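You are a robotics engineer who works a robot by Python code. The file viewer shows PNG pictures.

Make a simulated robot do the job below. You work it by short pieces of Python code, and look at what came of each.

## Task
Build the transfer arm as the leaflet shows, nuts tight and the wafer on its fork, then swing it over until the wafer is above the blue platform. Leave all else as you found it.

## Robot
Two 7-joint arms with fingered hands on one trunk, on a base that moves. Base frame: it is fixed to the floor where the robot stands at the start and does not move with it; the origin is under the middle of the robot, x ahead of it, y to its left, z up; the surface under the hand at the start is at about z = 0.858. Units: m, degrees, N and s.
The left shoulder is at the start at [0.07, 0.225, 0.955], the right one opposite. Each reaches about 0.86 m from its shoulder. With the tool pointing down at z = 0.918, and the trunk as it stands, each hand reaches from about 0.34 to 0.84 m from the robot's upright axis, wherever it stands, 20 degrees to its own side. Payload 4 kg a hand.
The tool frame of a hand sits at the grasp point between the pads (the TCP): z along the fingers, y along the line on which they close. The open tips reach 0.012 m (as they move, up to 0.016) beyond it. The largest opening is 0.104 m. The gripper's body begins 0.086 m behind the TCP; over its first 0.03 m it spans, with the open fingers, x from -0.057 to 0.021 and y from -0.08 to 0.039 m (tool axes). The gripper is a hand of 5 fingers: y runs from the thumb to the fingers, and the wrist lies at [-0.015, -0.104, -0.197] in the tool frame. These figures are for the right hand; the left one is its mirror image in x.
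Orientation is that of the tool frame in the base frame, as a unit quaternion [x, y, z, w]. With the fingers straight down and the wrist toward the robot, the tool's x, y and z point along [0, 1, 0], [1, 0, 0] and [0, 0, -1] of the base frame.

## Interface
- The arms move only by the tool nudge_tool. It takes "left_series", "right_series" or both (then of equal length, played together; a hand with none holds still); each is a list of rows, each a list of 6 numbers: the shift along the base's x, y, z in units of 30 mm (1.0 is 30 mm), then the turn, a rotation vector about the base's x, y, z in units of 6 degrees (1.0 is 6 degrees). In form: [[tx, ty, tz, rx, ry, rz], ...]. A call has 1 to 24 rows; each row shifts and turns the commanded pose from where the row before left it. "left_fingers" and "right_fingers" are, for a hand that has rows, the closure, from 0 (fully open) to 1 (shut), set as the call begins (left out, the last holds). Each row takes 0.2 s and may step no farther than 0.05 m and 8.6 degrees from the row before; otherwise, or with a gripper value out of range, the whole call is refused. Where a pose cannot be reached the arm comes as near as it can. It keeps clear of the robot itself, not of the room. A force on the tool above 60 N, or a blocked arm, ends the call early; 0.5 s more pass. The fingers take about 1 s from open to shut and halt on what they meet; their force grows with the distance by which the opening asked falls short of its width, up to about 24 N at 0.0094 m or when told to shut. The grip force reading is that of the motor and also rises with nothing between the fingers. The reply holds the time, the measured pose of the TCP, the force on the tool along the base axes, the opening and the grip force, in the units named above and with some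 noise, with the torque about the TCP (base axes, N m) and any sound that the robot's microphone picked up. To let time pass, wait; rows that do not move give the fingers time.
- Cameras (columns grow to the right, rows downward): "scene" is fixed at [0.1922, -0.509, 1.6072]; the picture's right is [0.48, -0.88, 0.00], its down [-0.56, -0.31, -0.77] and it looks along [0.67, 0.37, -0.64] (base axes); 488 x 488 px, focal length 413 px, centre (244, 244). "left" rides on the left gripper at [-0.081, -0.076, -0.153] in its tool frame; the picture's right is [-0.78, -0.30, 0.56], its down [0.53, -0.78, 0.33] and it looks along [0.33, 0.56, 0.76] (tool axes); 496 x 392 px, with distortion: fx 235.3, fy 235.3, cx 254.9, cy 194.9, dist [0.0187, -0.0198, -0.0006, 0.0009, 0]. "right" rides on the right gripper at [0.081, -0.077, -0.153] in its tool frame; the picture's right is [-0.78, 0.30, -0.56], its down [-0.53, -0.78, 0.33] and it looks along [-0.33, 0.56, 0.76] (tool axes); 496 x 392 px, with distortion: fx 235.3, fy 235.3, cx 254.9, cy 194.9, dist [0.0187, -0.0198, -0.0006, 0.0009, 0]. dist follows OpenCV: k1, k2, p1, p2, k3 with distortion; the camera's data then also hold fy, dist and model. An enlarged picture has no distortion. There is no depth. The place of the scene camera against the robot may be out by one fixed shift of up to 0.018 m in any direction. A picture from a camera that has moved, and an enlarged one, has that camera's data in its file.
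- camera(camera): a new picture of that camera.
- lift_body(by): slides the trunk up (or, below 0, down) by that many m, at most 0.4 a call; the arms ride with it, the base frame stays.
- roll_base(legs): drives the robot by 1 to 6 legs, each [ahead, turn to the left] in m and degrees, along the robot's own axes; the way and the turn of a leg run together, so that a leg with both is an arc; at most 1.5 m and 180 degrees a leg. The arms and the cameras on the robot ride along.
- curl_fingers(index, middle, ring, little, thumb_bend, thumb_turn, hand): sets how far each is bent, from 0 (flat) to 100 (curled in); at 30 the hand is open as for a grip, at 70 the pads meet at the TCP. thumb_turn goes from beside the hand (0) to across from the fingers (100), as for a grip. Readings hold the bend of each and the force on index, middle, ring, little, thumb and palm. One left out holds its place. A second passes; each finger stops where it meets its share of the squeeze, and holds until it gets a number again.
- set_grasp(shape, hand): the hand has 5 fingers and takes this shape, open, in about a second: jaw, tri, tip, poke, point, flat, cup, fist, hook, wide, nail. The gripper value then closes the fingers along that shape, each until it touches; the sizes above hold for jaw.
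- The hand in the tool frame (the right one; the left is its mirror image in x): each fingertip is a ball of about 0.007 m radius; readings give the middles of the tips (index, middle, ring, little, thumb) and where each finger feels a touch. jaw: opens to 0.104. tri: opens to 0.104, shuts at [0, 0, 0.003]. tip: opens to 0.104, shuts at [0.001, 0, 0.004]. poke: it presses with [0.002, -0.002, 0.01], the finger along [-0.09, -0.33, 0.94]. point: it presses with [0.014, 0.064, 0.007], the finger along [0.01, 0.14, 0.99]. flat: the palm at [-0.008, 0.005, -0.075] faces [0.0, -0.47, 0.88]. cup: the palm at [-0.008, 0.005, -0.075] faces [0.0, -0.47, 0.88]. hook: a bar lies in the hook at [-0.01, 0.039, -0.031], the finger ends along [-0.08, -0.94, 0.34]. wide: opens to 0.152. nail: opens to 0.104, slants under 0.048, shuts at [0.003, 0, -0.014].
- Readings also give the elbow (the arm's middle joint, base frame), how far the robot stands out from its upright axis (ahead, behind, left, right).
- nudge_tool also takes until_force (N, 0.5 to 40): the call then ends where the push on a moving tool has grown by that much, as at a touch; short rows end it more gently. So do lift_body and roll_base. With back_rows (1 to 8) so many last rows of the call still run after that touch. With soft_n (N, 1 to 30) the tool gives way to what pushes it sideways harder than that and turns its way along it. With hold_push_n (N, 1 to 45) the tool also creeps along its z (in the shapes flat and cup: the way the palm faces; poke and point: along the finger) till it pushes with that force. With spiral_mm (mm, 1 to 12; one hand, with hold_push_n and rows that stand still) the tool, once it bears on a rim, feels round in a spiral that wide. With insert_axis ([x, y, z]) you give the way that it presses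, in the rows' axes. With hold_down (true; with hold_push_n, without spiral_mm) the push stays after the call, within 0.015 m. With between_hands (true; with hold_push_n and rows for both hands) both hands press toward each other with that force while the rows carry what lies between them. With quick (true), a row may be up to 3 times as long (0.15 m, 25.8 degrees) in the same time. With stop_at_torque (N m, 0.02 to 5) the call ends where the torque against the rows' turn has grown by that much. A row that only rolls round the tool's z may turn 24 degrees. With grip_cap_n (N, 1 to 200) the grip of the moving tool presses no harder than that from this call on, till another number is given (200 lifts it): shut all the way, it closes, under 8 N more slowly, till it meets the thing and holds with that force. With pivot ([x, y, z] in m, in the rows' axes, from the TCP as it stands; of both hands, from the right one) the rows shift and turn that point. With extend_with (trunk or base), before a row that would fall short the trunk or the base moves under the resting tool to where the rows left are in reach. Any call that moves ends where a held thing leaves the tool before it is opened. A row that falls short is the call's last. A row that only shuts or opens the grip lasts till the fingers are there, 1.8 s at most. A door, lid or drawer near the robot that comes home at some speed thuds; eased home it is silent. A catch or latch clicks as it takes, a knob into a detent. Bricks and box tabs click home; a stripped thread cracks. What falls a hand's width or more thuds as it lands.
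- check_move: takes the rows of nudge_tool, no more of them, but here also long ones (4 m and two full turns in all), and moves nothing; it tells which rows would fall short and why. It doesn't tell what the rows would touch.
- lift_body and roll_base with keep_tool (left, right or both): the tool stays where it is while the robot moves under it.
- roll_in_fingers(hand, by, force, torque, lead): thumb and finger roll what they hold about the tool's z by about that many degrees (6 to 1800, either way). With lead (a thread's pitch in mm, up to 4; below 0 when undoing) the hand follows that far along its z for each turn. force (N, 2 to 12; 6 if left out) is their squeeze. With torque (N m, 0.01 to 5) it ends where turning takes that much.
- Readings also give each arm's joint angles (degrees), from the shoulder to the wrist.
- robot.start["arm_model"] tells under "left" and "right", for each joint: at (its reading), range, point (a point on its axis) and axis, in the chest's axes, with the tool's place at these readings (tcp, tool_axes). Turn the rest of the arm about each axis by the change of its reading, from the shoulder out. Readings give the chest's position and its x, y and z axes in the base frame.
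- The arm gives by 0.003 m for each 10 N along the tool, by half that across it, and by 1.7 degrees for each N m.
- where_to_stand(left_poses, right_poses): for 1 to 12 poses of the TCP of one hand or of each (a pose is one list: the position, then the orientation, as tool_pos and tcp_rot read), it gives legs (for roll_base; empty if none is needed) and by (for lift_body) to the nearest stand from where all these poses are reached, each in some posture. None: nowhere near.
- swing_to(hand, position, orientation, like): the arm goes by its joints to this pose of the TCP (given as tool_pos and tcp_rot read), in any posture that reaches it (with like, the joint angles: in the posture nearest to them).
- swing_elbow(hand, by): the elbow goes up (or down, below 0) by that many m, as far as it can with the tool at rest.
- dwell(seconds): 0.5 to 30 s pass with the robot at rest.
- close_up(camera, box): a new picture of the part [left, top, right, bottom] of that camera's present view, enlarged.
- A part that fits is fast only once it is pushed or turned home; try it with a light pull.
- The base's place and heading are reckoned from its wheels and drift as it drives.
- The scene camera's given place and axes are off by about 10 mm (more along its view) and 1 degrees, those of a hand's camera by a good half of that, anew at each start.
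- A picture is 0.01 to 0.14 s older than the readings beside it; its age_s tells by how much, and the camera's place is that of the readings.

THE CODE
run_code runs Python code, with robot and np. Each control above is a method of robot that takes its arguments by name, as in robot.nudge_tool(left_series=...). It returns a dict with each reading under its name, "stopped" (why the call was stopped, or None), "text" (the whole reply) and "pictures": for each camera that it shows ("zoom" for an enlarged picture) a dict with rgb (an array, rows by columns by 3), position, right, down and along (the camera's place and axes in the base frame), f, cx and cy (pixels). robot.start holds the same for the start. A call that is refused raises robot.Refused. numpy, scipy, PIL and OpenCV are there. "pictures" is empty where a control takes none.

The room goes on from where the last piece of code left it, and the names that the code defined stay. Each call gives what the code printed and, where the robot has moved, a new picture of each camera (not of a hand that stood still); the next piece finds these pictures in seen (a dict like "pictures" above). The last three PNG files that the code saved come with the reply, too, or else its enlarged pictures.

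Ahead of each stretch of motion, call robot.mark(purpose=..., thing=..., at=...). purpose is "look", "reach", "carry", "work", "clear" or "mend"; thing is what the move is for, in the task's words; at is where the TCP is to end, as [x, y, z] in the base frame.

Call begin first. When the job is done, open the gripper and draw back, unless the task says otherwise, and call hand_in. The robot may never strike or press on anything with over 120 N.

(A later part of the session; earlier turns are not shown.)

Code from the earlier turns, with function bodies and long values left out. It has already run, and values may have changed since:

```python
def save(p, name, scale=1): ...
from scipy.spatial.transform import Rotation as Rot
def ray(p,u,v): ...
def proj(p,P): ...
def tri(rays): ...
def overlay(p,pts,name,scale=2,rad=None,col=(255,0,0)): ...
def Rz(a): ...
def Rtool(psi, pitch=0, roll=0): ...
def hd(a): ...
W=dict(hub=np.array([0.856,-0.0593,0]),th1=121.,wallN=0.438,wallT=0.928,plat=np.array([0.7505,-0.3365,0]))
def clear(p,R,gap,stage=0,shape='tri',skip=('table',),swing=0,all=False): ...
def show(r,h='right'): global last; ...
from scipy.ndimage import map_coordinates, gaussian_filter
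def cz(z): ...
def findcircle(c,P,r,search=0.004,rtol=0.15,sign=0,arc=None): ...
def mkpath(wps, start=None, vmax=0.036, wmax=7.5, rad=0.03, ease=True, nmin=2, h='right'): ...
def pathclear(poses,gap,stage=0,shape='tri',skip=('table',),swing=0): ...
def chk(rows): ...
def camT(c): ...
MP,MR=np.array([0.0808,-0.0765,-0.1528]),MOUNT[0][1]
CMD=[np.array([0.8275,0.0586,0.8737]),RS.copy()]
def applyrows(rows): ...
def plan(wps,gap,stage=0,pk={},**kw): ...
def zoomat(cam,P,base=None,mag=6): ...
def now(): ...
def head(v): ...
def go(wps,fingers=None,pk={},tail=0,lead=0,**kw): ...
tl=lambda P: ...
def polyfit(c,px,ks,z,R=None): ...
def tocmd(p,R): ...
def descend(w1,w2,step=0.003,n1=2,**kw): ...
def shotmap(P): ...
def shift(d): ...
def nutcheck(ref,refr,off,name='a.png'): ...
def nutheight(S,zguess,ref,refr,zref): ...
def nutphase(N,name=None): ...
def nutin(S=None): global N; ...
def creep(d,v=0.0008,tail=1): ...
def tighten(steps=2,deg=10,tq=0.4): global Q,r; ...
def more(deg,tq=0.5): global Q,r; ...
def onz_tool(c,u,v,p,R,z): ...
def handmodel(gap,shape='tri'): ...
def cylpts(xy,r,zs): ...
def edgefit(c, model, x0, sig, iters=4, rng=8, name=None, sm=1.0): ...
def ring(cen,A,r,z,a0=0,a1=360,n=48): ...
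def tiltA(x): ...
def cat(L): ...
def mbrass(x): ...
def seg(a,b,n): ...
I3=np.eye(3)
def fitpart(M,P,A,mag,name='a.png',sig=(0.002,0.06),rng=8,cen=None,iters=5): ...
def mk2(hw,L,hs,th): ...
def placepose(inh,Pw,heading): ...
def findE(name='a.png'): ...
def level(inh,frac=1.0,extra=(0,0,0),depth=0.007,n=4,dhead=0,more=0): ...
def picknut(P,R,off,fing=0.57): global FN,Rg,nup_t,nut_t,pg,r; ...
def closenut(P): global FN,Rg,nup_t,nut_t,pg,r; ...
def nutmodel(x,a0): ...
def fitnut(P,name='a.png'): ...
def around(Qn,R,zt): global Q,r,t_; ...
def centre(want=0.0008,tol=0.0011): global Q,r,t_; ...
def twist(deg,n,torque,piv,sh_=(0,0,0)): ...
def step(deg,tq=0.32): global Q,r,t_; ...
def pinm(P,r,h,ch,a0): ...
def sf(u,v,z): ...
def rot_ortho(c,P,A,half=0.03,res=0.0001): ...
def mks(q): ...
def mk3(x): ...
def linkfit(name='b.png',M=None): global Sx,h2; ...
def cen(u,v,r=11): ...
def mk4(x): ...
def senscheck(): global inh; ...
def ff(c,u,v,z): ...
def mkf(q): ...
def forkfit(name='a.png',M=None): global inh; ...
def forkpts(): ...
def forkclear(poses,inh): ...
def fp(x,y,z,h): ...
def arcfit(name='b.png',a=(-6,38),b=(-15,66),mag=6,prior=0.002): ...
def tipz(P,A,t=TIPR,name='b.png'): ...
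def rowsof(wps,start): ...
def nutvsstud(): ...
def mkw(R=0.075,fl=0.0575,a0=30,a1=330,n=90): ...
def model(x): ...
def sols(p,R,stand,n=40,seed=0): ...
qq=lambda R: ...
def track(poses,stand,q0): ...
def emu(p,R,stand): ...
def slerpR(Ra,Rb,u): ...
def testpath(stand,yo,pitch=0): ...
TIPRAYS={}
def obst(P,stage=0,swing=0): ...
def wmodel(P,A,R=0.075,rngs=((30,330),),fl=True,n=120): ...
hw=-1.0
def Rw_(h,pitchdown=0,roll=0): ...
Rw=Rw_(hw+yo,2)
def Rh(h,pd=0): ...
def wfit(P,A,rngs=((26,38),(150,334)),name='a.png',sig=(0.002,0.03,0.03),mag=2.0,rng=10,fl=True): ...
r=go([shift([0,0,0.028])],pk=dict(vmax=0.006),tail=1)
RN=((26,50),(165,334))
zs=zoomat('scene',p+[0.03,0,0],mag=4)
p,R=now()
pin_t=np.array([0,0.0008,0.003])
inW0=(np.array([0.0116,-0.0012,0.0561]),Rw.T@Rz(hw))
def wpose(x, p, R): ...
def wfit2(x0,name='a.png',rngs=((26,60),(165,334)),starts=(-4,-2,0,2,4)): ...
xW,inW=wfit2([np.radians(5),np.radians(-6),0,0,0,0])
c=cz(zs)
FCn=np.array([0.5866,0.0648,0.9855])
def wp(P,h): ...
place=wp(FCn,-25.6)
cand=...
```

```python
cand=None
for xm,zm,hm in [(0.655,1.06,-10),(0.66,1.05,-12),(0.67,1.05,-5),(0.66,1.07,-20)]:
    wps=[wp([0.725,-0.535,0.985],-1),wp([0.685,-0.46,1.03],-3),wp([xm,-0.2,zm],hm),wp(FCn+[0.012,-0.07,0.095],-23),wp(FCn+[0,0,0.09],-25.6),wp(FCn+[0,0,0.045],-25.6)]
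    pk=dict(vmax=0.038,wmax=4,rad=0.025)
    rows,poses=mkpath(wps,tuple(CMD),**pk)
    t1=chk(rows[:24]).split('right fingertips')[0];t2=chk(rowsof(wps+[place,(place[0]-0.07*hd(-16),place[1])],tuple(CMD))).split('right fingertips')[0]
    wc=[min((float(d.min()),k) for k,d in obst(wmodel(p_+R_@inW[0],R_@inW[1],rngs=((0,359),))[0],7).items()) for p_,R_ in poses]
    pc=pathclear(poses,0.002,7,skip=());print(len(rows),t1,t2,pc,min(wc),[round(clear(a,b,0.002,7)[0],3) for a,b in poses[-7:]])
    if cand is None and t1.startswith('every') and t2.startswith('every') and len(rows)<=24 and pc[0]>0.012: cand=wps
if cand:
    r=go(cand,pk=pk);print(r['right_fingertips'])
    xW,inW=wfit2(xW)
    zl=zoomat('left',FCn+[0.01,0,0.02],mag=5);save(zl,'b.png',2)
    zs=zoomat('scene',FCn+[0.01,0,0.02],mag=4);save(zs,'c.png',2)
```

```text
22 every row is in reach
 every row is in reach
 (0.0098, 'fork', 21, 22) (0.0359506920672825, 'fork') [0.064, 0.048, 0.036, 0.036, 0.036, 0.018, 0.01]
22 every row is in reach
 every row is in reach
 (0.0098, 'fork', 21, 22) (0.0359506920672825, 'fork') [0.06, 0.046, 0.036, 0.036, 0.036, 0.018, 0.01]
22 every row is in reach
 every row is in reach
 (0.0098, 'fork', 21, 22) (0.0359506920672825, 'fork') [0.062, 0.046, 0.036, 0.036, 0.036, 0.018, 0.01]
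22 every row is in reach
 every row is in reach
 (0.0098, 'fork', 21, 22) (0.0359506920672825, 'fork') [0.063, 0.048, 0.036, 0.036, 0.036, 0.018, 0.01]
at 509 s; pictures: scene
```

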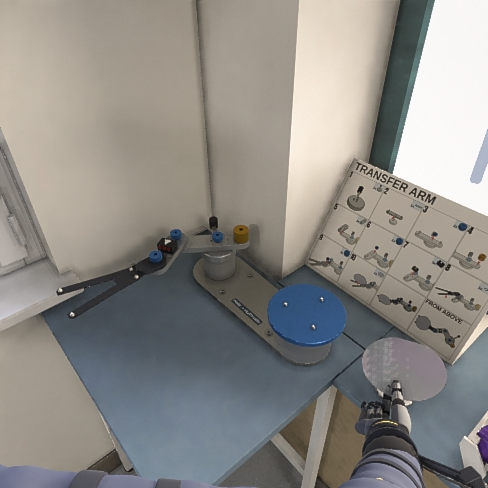

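```python
HUB1=W['hub'].copy();W['hub']=HUB1+np.r_[0.003,0.0022,0][:len(HUB1)]
wps=[wp([0.725,-0.535,0.985],-1),wp([0.685,-0.46,1.03],-3),wp([0.66,-0.2,1.05],-12),wp(FCn+[0.012,-0.07,0.095],-23),wp(FCn+[0,0,0.09],-25.6),wp(FCn+[0,0,0.05],-25.6)]
plan(wps,0.002,7,pk=pk,skip=())
print([round(clear(place[0]+[0,0,dz],place[1],0.002,7)[0],4) for dz in np.arange(0,0.06,0.01)])
r=go(wps,pk=pk,tail=1);print(r['right_fingertips'])
xW,inW=wfit2(xW)
zl=zoomat('left',FCn+[0.01,0,0.02],mag=5);save(zl,'b.png',2)
zs=zoomat('scene',FCn+[0.01,0,0.02],mag=4);save(zs,'c.png',2)
```

```text
(0.0152, 'fork', 21, 22) every row is in reach
 22
[0.0071, 0.0071, 0.008, 0.0088, 0.0124, 0.0152]
t 514.8 stopped None
  tool_pos [0.536, 0.0908, 1.0364];  tcp_rot [-0.382, 0.58, -0.544, 0.471];  contact_force [-0.1, 0.0, 0.3];  moment [0.03, 0.01, -0.02];  finger_gap 0.0003;  grasp_force 7.8;  finger forces [4.4, 3.6, 0.0, 0.0, 7.6, 0.1];  joint angles [55.5, 2.0, -91.1, 93.7, 2.5, -109.7, -66.7];  elbow [0.4012, -0.1596, 1.1421];
  > right joints allow a turn about the tool's z of: [180.0, -10.0]
  now [0.5371 0.0906 1.0361] now-cmd mm [ 1.9  0.4 -0.2] deg [0.02 0.1  0.26]
[[0.0085, 0.0043, 0.0038], [-0.0094, 0.0062, 0.0028], [-0.0255, -0.0043, -0.0658], [-0.0366, -0.0065, -0.0715], [0.0001, -0.0053, 0.003]]
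tilt deg [ 6.19 -8.07  0.29] slip mm [-0.41  0.17 -0.21] err 0.24 | wafer [0.5883 0.0648 1.0337] h -25.6 up [ 2.21 -0.07]
at 515 s; pictures: scene, right, a.png, b.png, c.png
```

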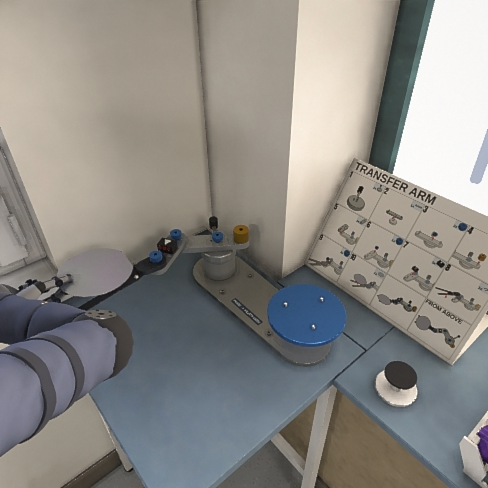

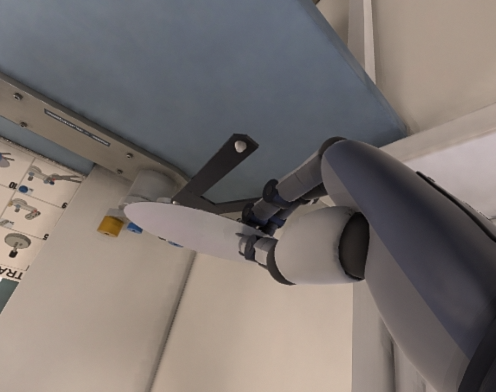

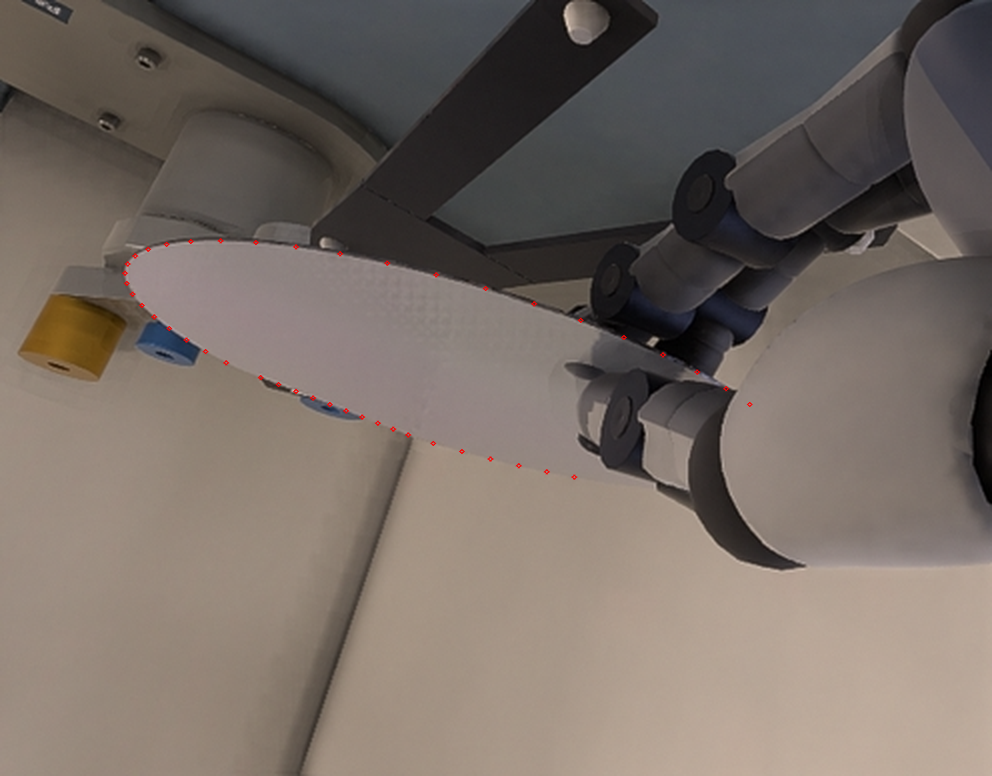

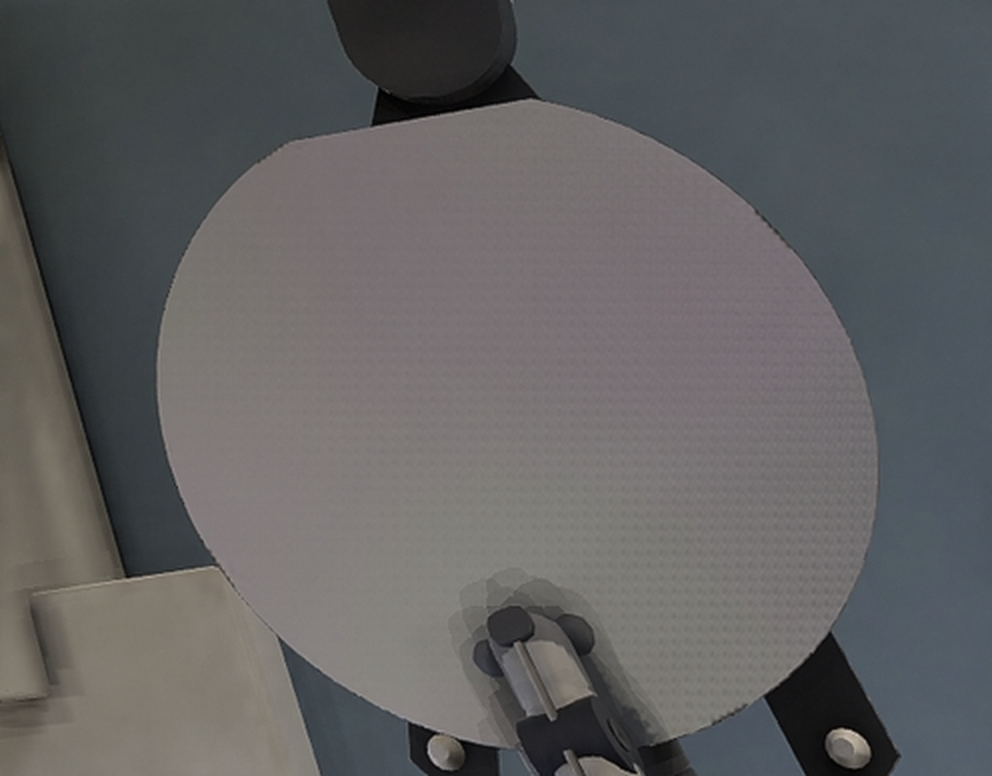

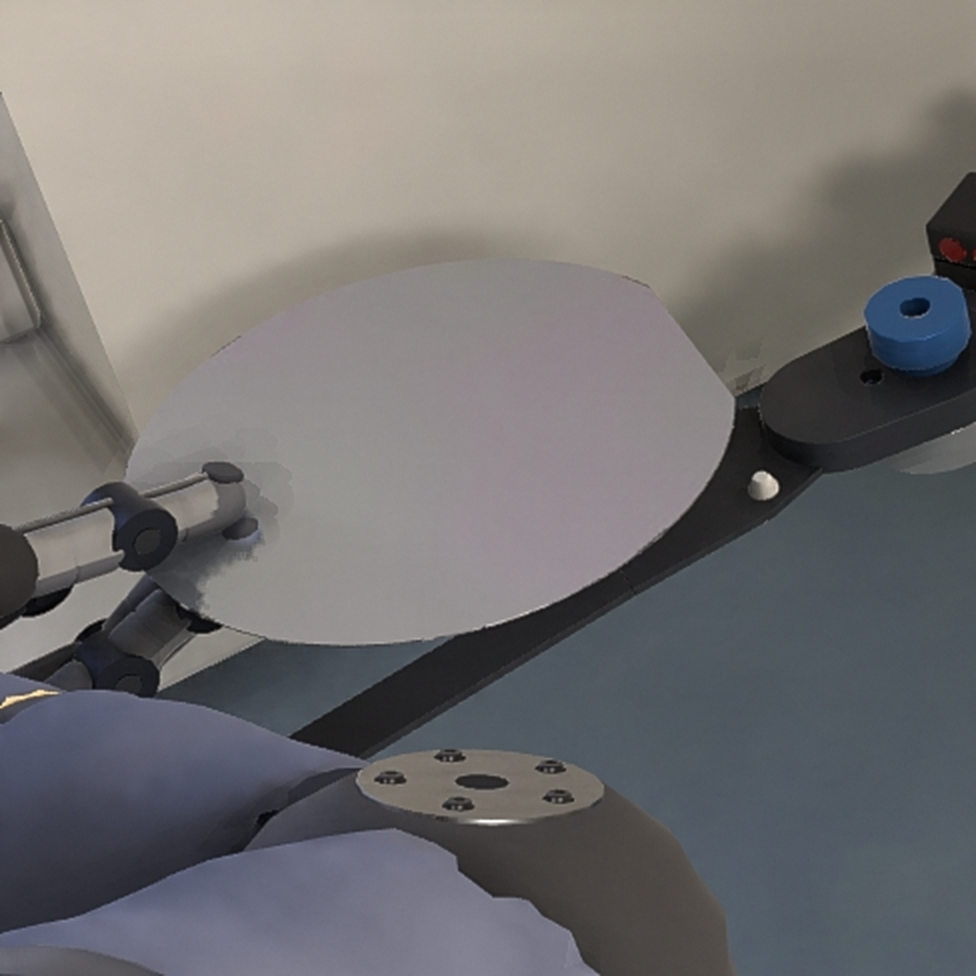

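```python
def pinfit(cam,P,name=None,mag=6,half=True,zfix=True):
    z=zoomat(cam,P,mag=mag);c=cz(z);a0=head(c['position']-P)
    Q,_,_=findcircle(c,P,0.0021,0.004,sign=-1,rtol=0.1)
    mod=lambda x:cat([ring(np.r_[x,P[2]],I3,0.0021,0,n=20),ring(np.r_[x,P[2]],I3,0.0041,-0.005,a0-100,a0+100,n=24)])
    best=None
    for q in (Q[:2],P[:2]):
        x,sd,e=edgefit(c,mod,q,[.003,.003],iters=5,rng=8)
        if best is None or e<best[1]: best=(x,e)
    x,e=best
    if name: overlay(c,mod(x)[0],name)
    Q=np.r_[x,P[2]];return Q,ray(c,*proj(c,Q)),e
Q,ry,e=pinfit('right',np.array([0.5048,0.0581,0.9901]),'a.png');print(Q,e)
print('tri',tri([TIPRAYS['L'][0],ry]))
QL,rL,e=pinfit('left',np.array([0.5048,0.0581,0.9901]),'b.png');print('left cam L',QL,e)
QR,rR,e=pinfit('left',np.array([0.5406,0.1327,0.9901]));print('left cam R',QR,e)
def wleft(Pg,Ag,name='c.png',rngs=((26,150),(215,334))):
    z=zoomat('left',Pg,mag=4.5);c=cz(z)
    m=lambda x:wmodel(Pg+np.r_[x[:2],0],Rz(np.degrees(x[2]))@Ag,0.075,rngs)
    x,sd,e=edgefit(c,m,[0,0,0],[.004,.004,.03],iters=7,rng=16,name=name);print('left cam wafer',Pg+np.r_[x[:2],0],'h %.2f'%(head(Ag[:,0])+np.degrees(x[2])),'err %.2f'%e,'cam',c['position']);return Pg+np.r_[x[:2],0]
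p,R=now();Wl=wleft(p+R@inW[0],R@inW[1])
d=QR-QL;hF=head(d)+90;print('fork heading',hF,np.linalg.norm(d),'centre',(QR+QL)/2-0.0708*hd(hF))
```

```text
[0.5052 0.0592 0.9901] 0.48968906989693856
tri (array([0.5044, 0.0587, 0.9909]), [0.0004874215402181484, 0.0004874215402181939])
left cam L [0.5045 0.0598 0.9901] 0.25107572238356923
left cam R [0.5406 0.1337 0.9901] 0.44777502805705993
left cam wafer [0.5874 0.0656 1.0337] h -25.18 err 0.46 cam [ 0.4275 -0.0431  1.6877]
fork heading 153.99386361205814 0.08222742787594571 centre [0.5862 0.0657 0.9901]
at 515 s; pictures: a.png, b.png, c.png
```

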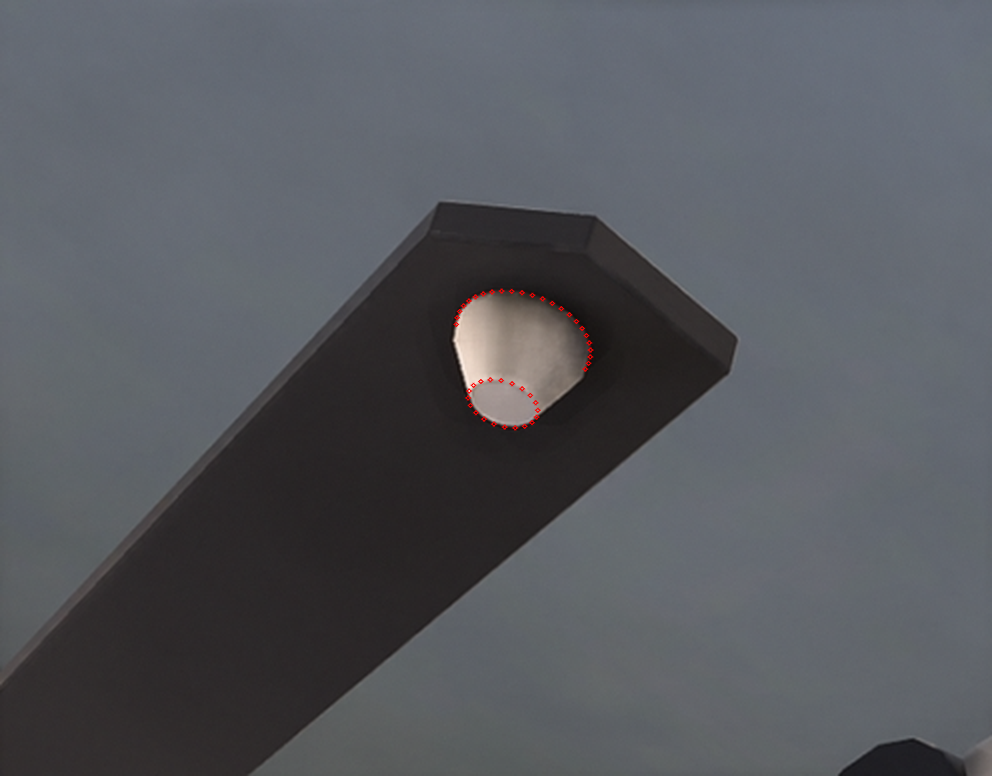

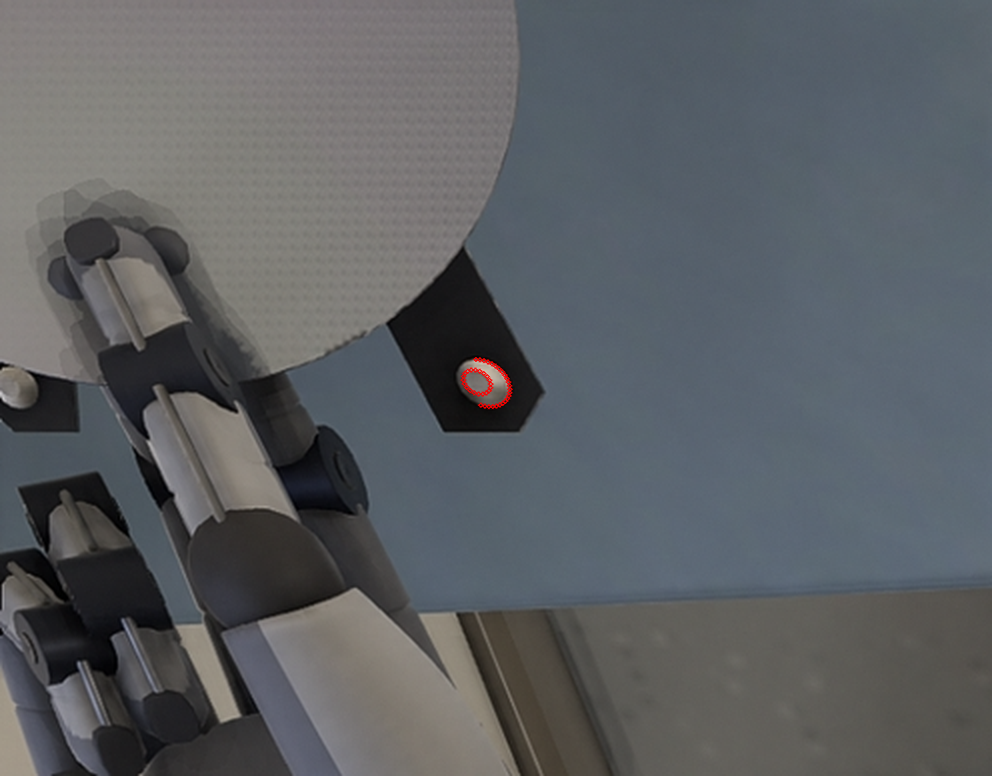

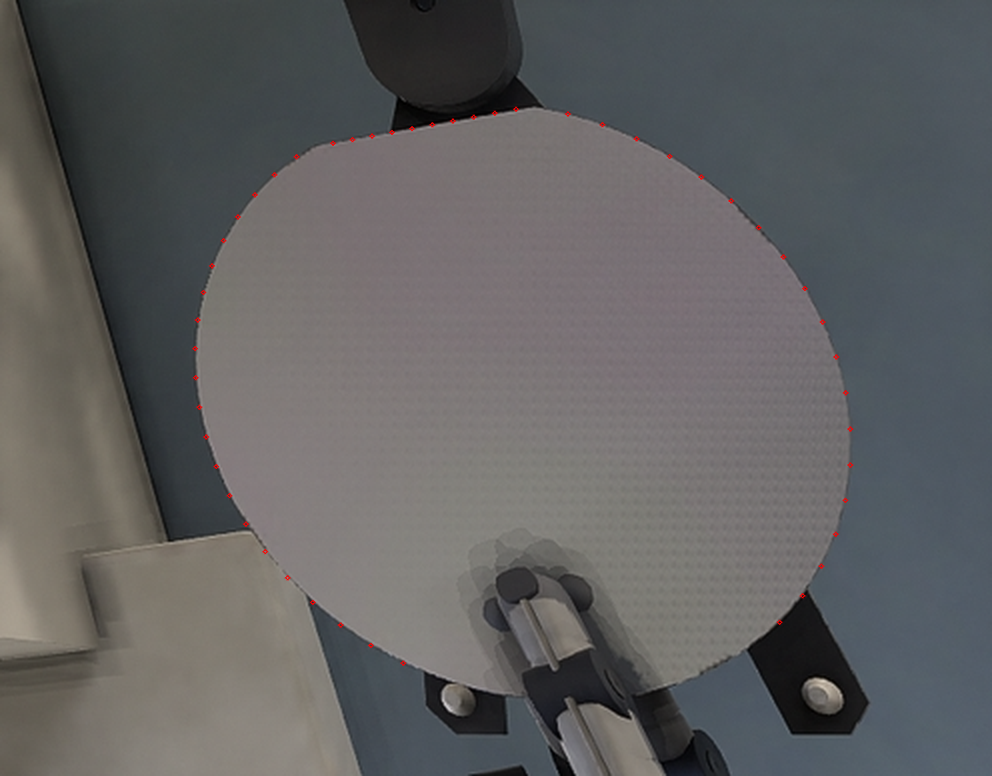

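```python
FCn=np.array([0.5868,0.0650,0.9865])
pp,Rp=wp(FCn+[0,0,0.0095],-25.9);w=tocmd(pp,Rp)
wps=[(w[0]+[0,0,0.02],w[1]),w]
print(chk(rowsof(wps+[(w[0]-[0,0,0.012],w[1]),(w[0]-[0,0,0.012]-0.07*hd(-16),w[1])],tuple(CMD))))
r=go(wps,pk=dict(vmax=0.008,wmax=1),until_force=3)
xW,inW=wfit2(xW);p,R=now()
QL,rL,e=pinfit('left',QL);QR,rR,e=pinfit('left',QR)
Wl=wleft(p+R@inW[0],R@inW[1]);d=QR-QL;hF=head(d)+90;C=(QR+QL)/2-0.0708*hd(hF);print('fork heading',hF,'centre',C,'need',((C-Wl)*1000).round(1))
```

```text
every row is in reach
right fingertips at the last pose, as now bent (base frame): [[0.47, 0.102, 0.979], [0.474, 0.12, 0.978], [0.411, 0.153, 0.986], [0.409, 0.166, 0.989], [0.47, 0.11, 0.99]]
t 517.1 stopped None
  tool_pos [0.5353, 0.0916, 0.994];  tcp_rot [-0.368, 0.572, -0.555, 0.479];  contact_force [0.7, 0.4, -0.5];  moment [-0.04, 0.01, 0.01];  finger_gap 0.0003;  grasp_force 7.0;  finger forces [4.4, 3.6, 0.0, 0.0, 7.7, 0.1];  joint angles [52.3, 0.8, -94.9, 87.7, -1.7, -105.8, -62.9];  elbow [0.3882, -0.157, 1.1282];
  > right joints allow a turn about the tool's z of: [170.0, -50.0]
  now [0.5357 0.0912 0.9947] now-cmd mm [ 1.9  0.5 -1.8] deg [-0.11  0.01 -0.09]
tilt deg [ 6.19 -8.08  0.37] slip mm [-0.45 -0.14 -0.19] err 0.23 | wafer [0.5863 0.0649 0.9945] h -26.3 up [-0.08  0.12]
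left cam wafer [0.5871 0.0641 0.9945] h -26.42 err 0.26 cam [ 0.4276 -0.042   1.6884]
fork heading 154.0692253024076 centre [0.5869 0.0644 0.9901] need [-0.1  0.3 -4.4]
at 517 s; pictures: scene, right, a.png, c.png
```

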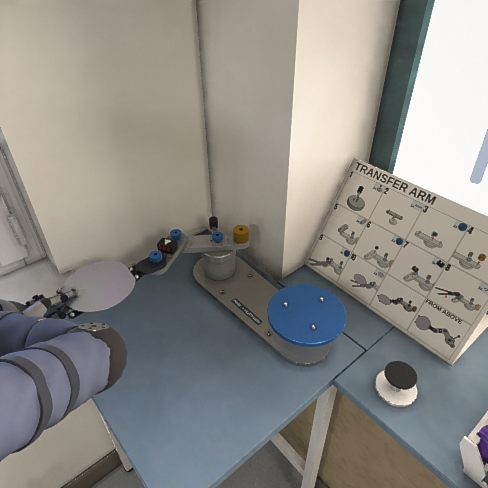

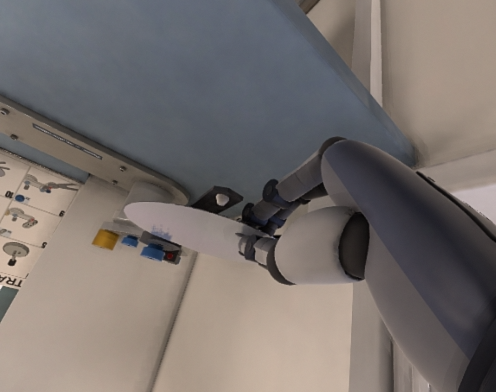

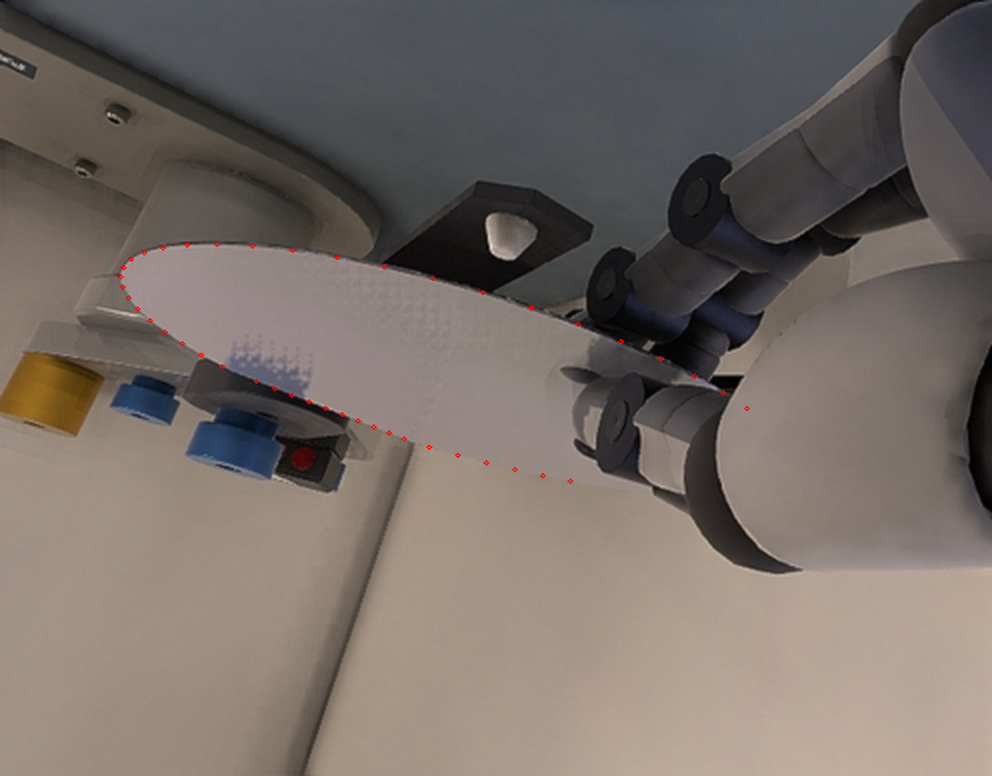

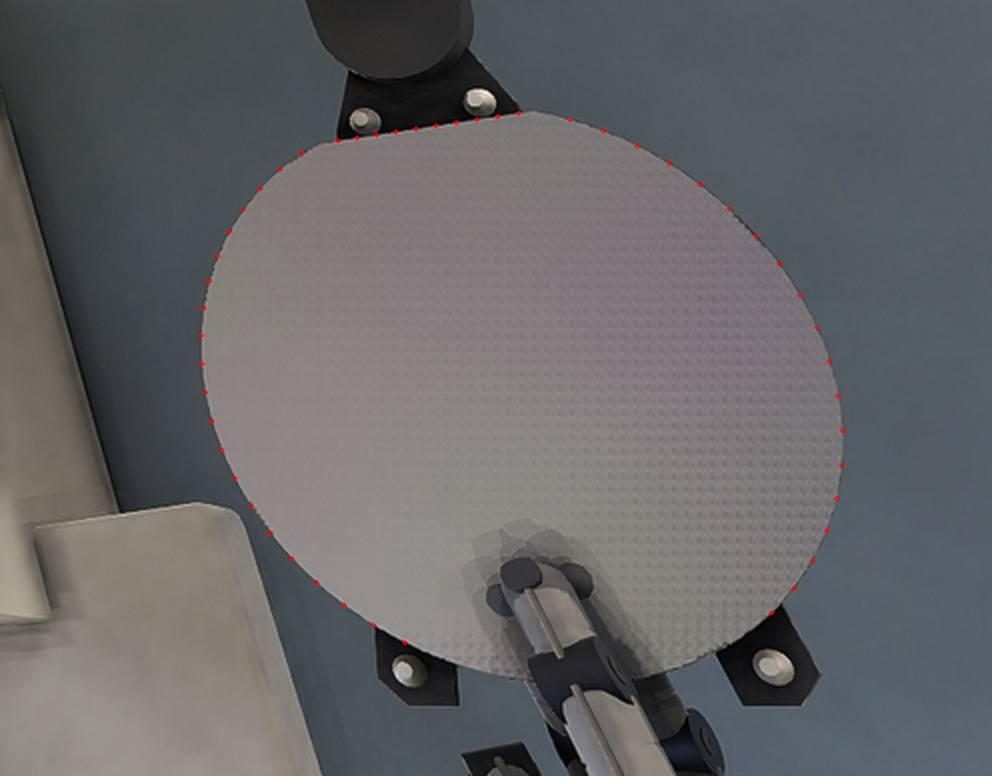

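```python
w=shift([0,0,-0.008])
r=go([w],pk=dict(vmax=0.0012,ease=False),until_force=1.5,tail=1)
xW,inW=wfit2(xW);p,R=now()
QL,rL,e=pinfit('left',QL);QR,rR,e=pinfit('left',QR)
Wl=wleft(p+R@inW[0],R@inW[1]);d=QR-QL;hF=head(d)+90;C=(QR+QL)/2-0.0708*hd(hF);print('fork heading',hF,'centre',C,'need',((C-Wl)*1000).round(1))
z=zoomat('right',QL,mag=6);save(z,'b.png',2)
```

```text
t 518.8 stopped None
  tool_pos [0.5358, 0.0924, 0.9866];  tcp_rot [-0.368, 0.572, -0.555, 0.479];  contact_force [0.0, 0.1, -1.1];  moment [0.0, 0.02, 0.02];  finger_gap 0.0003;  grasp_force 7.6;  finger forces [4.4, 3.2, 0.0, 0.1, 7.4, 0.0];  joint angles [51.8, 0.6, -95.2, 86.4, -2.0, -104.9, -62.5];  elbow [0.3874, -0.1513, 1.1261];
  > right joints allow a turn about the tool's z of: [160.0, -30.0]
  now [0.5365 0.0916 0.9877] now-cmd mm [ 2.7  0.8 -0.8] deg [-0.06 -0.03 -0.13]
tilt deg [ 5.93 -7.7   0.71] slip mm [ 0.49 -0.14 -0.28] err 0.08 | wafer [0.5866 0.064  0.9877] h -26.7 up [-0.45 -0.23]
left cam wafer [0.5873 0.0632 0.9877] h -27.93 err 0.28 cam [ 0.4276 -0.0422  1.6884]
fork heading 154.04754011827248 centre [0.5871 0.0643 0.9901] need [-0.3  1.1  2.4]
at 519 s; pictures: scene, right, a.png, c.png, b.png
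```

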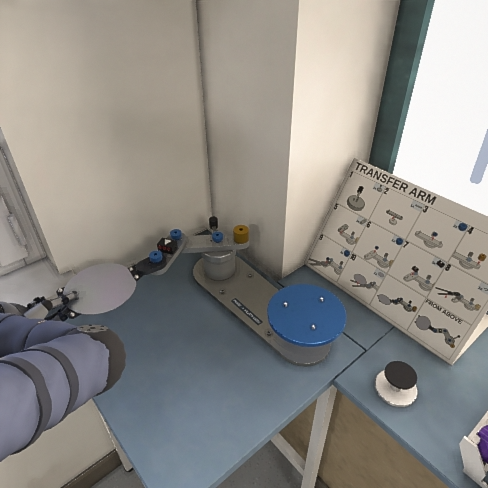

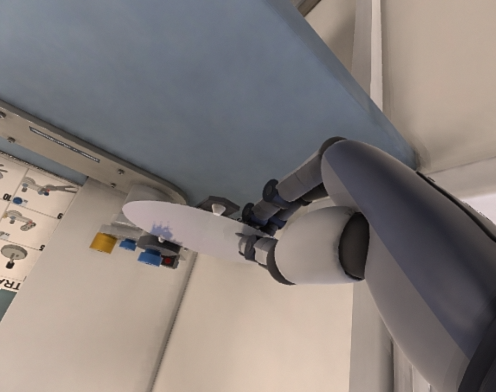

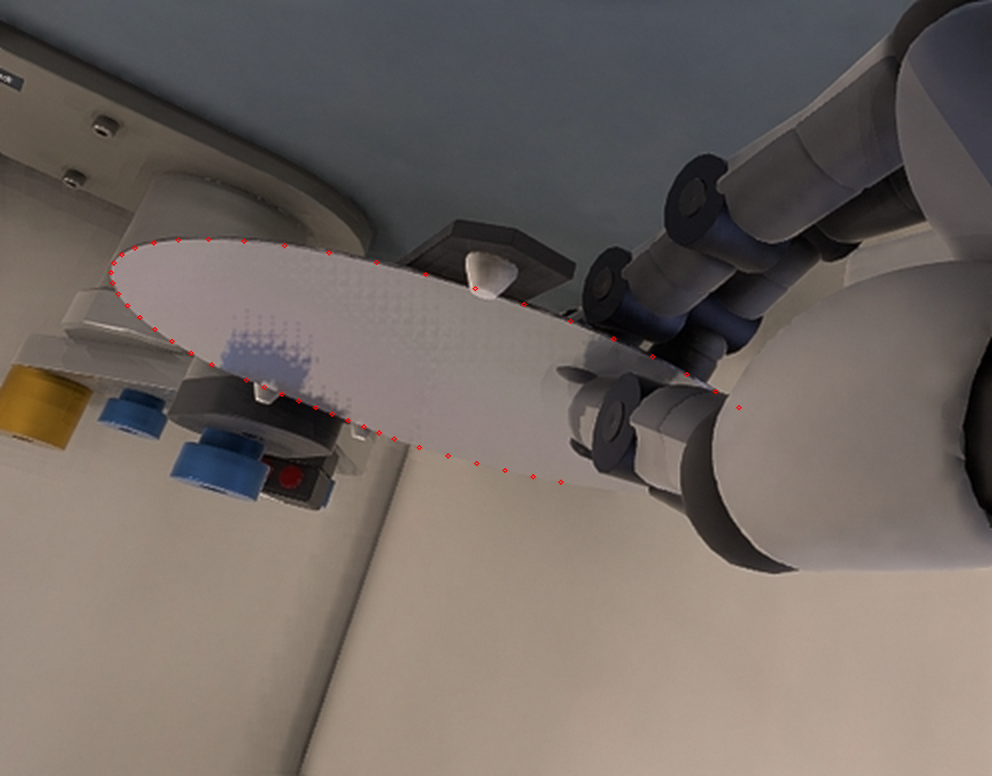

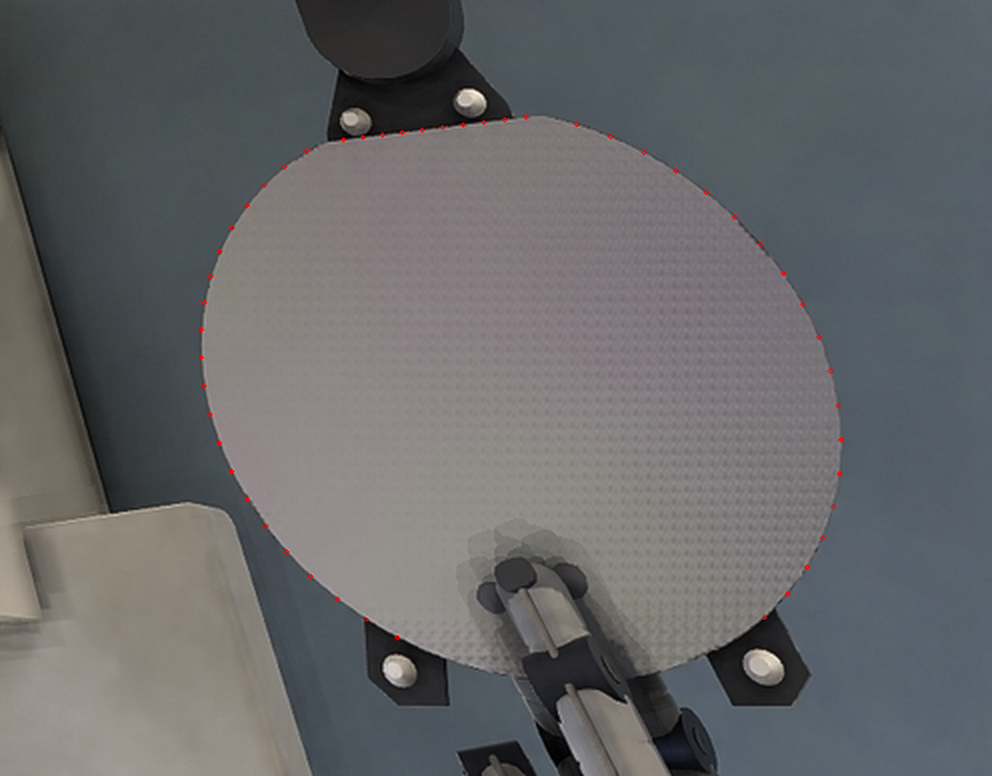

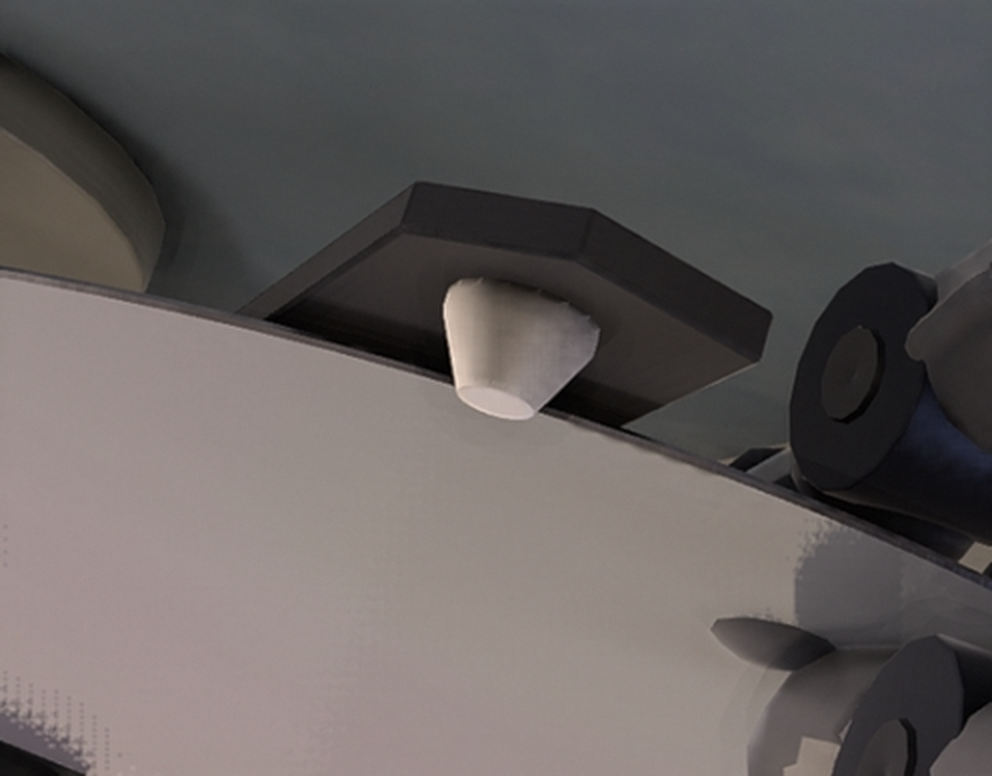

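```python
robot.mark(purpose='clear',thing='wafer',at=(CMD[0]+0.05*hd(160)).round(4).tolist())
r=robot.nudge_tool(right_series=[[0,0,-0.0003/0.03,0,0,0]]*2,right_fingers=0.75);show(r);applyrows([[0,0,-0.0003/0.03,0,0,0]]*2);print(r['right_fingertips'])
Wl=wleft(np.r_[Wl[:2],0.9865],Rz(-27));print('need',((C-Wl)*1000).round(1))
z=zoomat('right',QL,mag=6);save(z,'b.png',2)
z=zoomat('right',FCn,mag=2);save(z,'a.png',2)
```

```text
t 520.4 stopped None
  tool_pos [0.5374, 0.0929, 0.9873];  tcp_rot [-0.37, 0.571, -0.555, 0.478];  contact_force [0.3, 1.1, 0.4];  moment [-0.03, -0.02, -0.04];  finger_gap 0.025;  grasp_force 0.0;  finger forces [0.0, 0.1, 0.0, 0.0, 0.1, 0.1];  joint angles [51.8, 0.6, -95.2, 86.2, -2.0, -104.7, -62.6];  elbow [0.3837, -0.1536, 1.1257];
  > right joints allow a turn about the tool's z of: [160.0, -30.0]
[[0.0086, 0.0194, 0.0041], [-0.009, 0.0202, 0.0044], [-0.0251, -0.0067, -0.0548], [-0.0357, -0.0088, -0.0626], [0.0, -0.0207, 0.0027]]
left cam wafer [0.5892 0.0641 0.9865] h -27.75 err 0.49 cam [ 0.4276 -0.0422  1.6884]
need [-2.1  0.2  3.6]
at 520 s; pictures: scene, right, c.png, b.png, a.png
```

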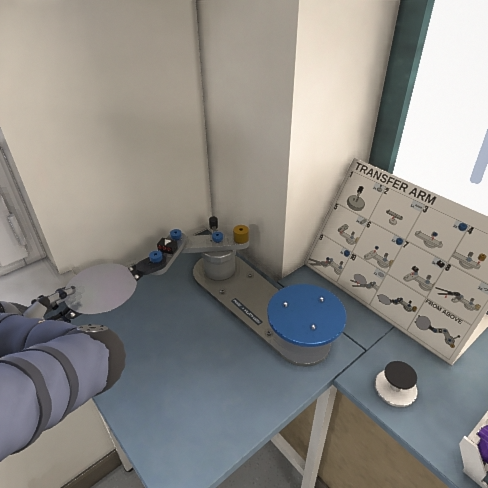

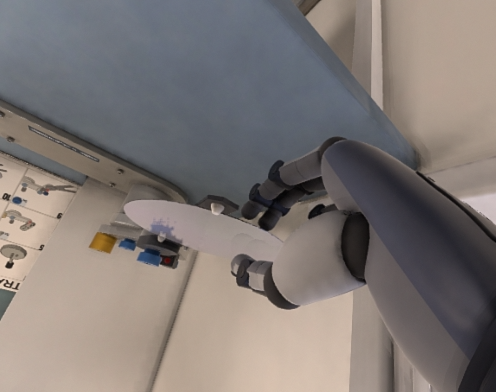

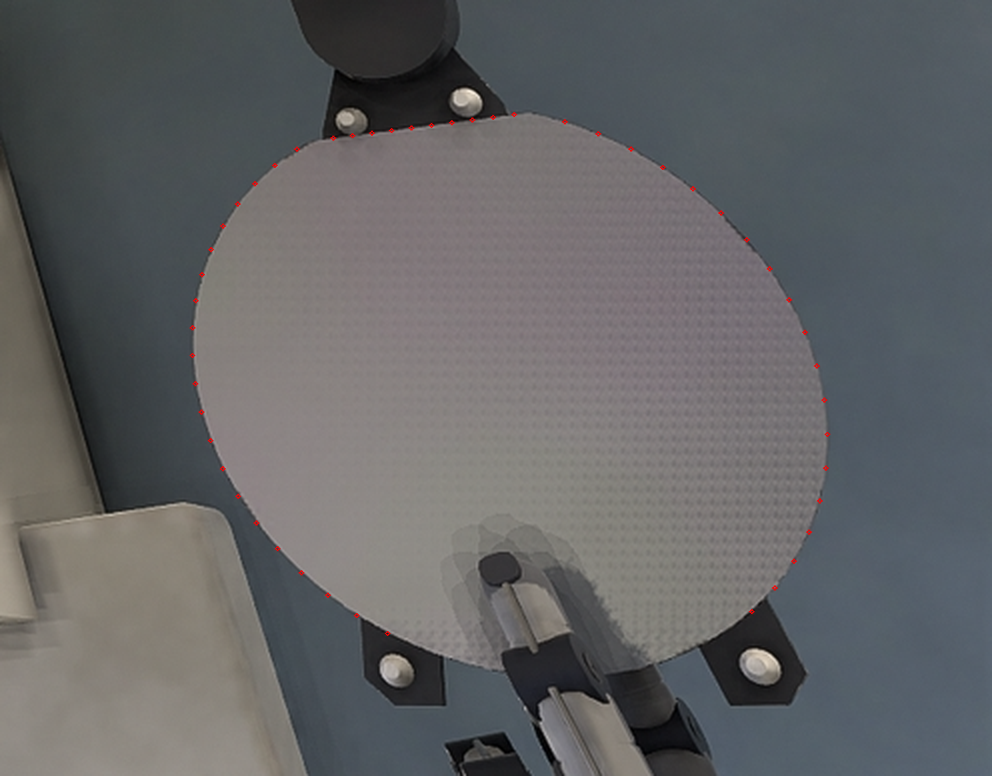

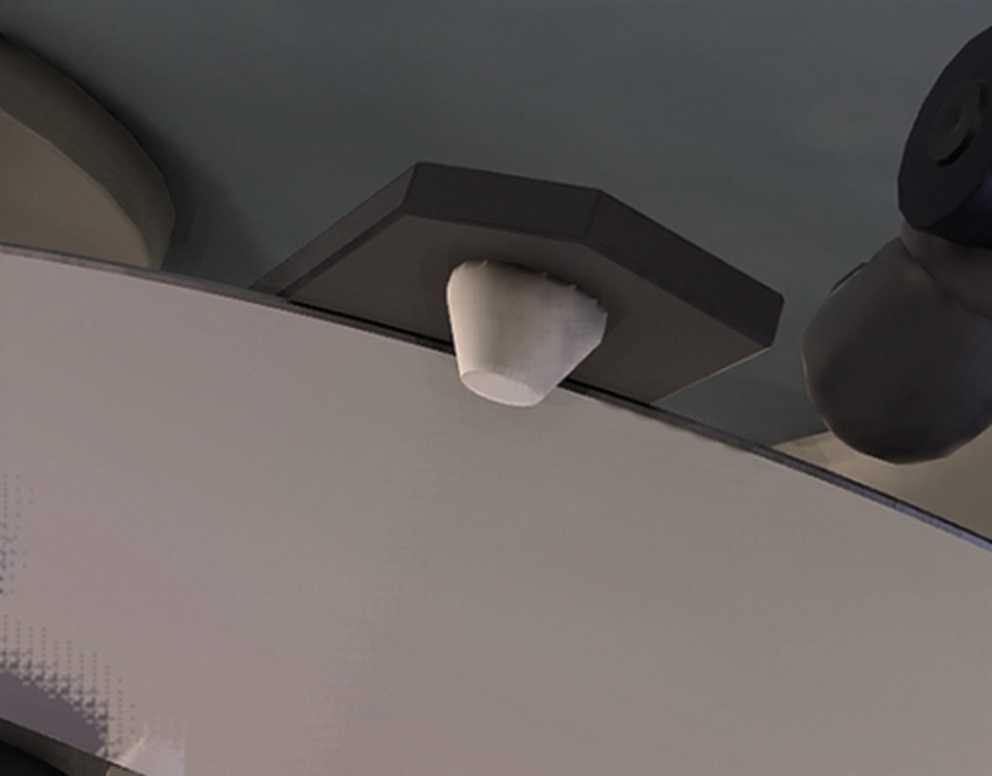

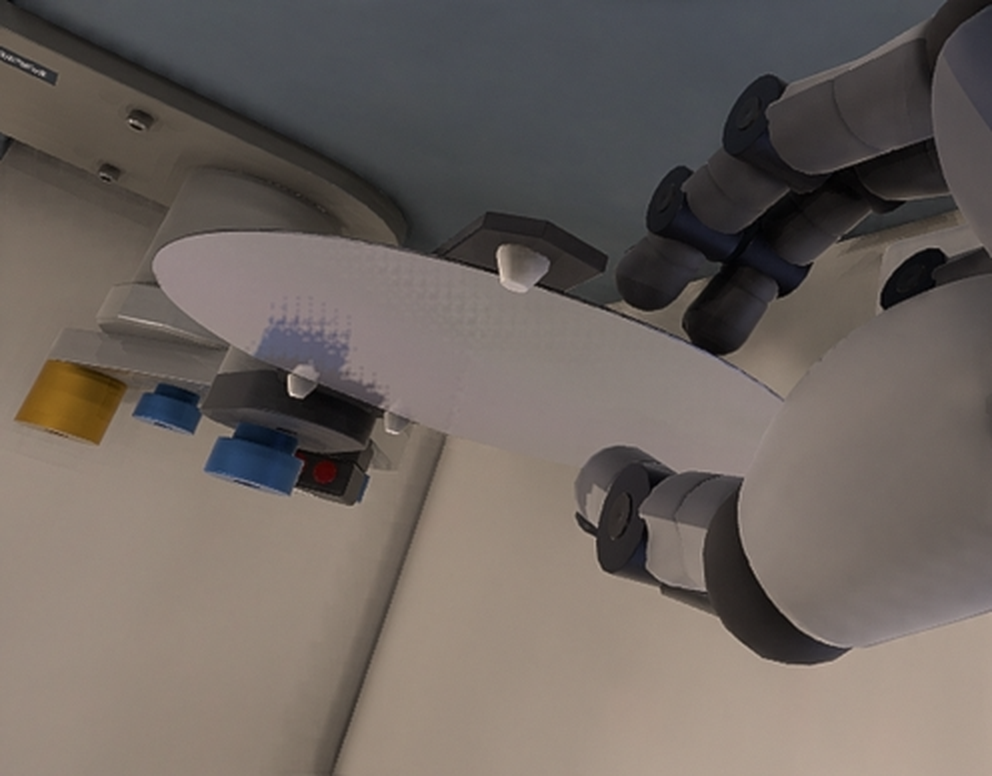

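```python
W['hub']=HUB1.copy();H3=np.r_[HUB1[:2],0]
KN=H3+0.1*hd(38.4)+[0,0,0.956]
stand=(0.17,0,0,1.324)
def knobpose(s,psi0,pitch,roll=0):
    Q=Rz(s);return H3+Q@(KN-H3),Q@Rtool(psi0,pitch,roll)
for psi0,pitch,roll in [(0,15,0),(10,15,0),(20,15,0),(0,22,0),(10,22,0),(20,22,0),(-10,22,0),(30,22,0)]:
    poses=[knobpose(s,psi0,pitch,roll) for s in np.linspace(0,92,9)]
    D={}
    for s,(p_,R_) in zip(np.linspace(0,92,9),poses):
        for k,v in clear(p_,R_,0.042 if s in (0,92) else 0.022,7,skip=('knob',),swing=s,all=True).items(): D[k]=min(D.get(k,1),v)
    o=track(poses,stand,np.array([76,15,-92,60,45,-56,53.]))
    print(psi0,pitch,D,'| err %.3f margin %.0f'%(max(x[1] for x in o),min(x[2] for x in o)),o[0][0].round(),o[-1][0].round())
zk=zoomat('scene',KN,mag=6);save(zk,'a.png',2)
zk2=zoomat('left',KN+[-0.04,-0.02,0],mag=5);save(zk2,'b.png',2)
```

```text
0 15 {'wall': 0.036, 'back': 0.011, 'hub': 0.024, 'link1': 0.036} | err 0.000 margin 21 [ 64.  -2. -75.  39.  16. -45.  63.] [ 57.   7. -48.  42.  93. -70. -79.]
10 15 {'back': 0.013, 'hub': 0.021, 'link1': 0.033} | err 0.000 margin 17 [ 64.   2. -74.  42.  24. -38.  50.] [ 64.  -2. -45.  19.  93. -80. -97.]
20 15 {'back': 0.014, 'hub': 0.018, 'link1': 0.031, 'nut1': 0.038, 'wall': 0.04} | err 0.020 margin 10 [ 64.   4. -74.  41.  38. -31.  32.] [  65.   -3.  -43.   19.   88.  -87. -102.]
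0 22 {'back': 0.017, 'hub': 0.023, 'link1': 0.031, 'nut1': 0.038, 'nut2': 0.032, 'sensor': 0.04} | err 0.000 margin 23 [ 60.   0. -74.  45.   2. -45.  72.] [ 55.   6. -41.  38.  95. -72. -86.]
10 22 {'back': 0.018, 'hub': 0.019, 'link1': 0.027, 'nut1': 0.038} | err 0.003 margin 6 [ 60.   4. -73.  48.   9. -36.  62.] [  66.   -5.  -34.    8.   90.  -83. -106.]
20 22 {'back': 0.019, 'hub': 0.015, 'link1': 0.025, 'nut1': 0.033} | err 0.026 margin 0 [ 61.   7. -74.  47.  23. -26.  45.] [  69.   -7.  -36.    2.   88.  -90. -113.]
-10 22 {'wall': 0.015, 'back': 0.017, 'hub': 0.028, 'link1': 0.035, 'nut1': 0.036, 'nut2': 0.026, 'sensor': 0.036} | err 0.000 margin 18 [ 62.  -5. -75.  38.  -1. -52.  81.] [ 49.  11. -43.  53.  92. -62. -72.]
30 22 {'back': 0.013, 'hub': 0.014, 'link1': 0.024, 'nut1': 0.03, 'brass': 0.036, 'sensor': 0.04} | err 0.048 margin 7 [ 63.   8. -76.  43.  52. -18.  14.] [  64.   -3.  -39.   19.   88.  -96. -109.]
at 520 s; pictures: a.png, b.png
```

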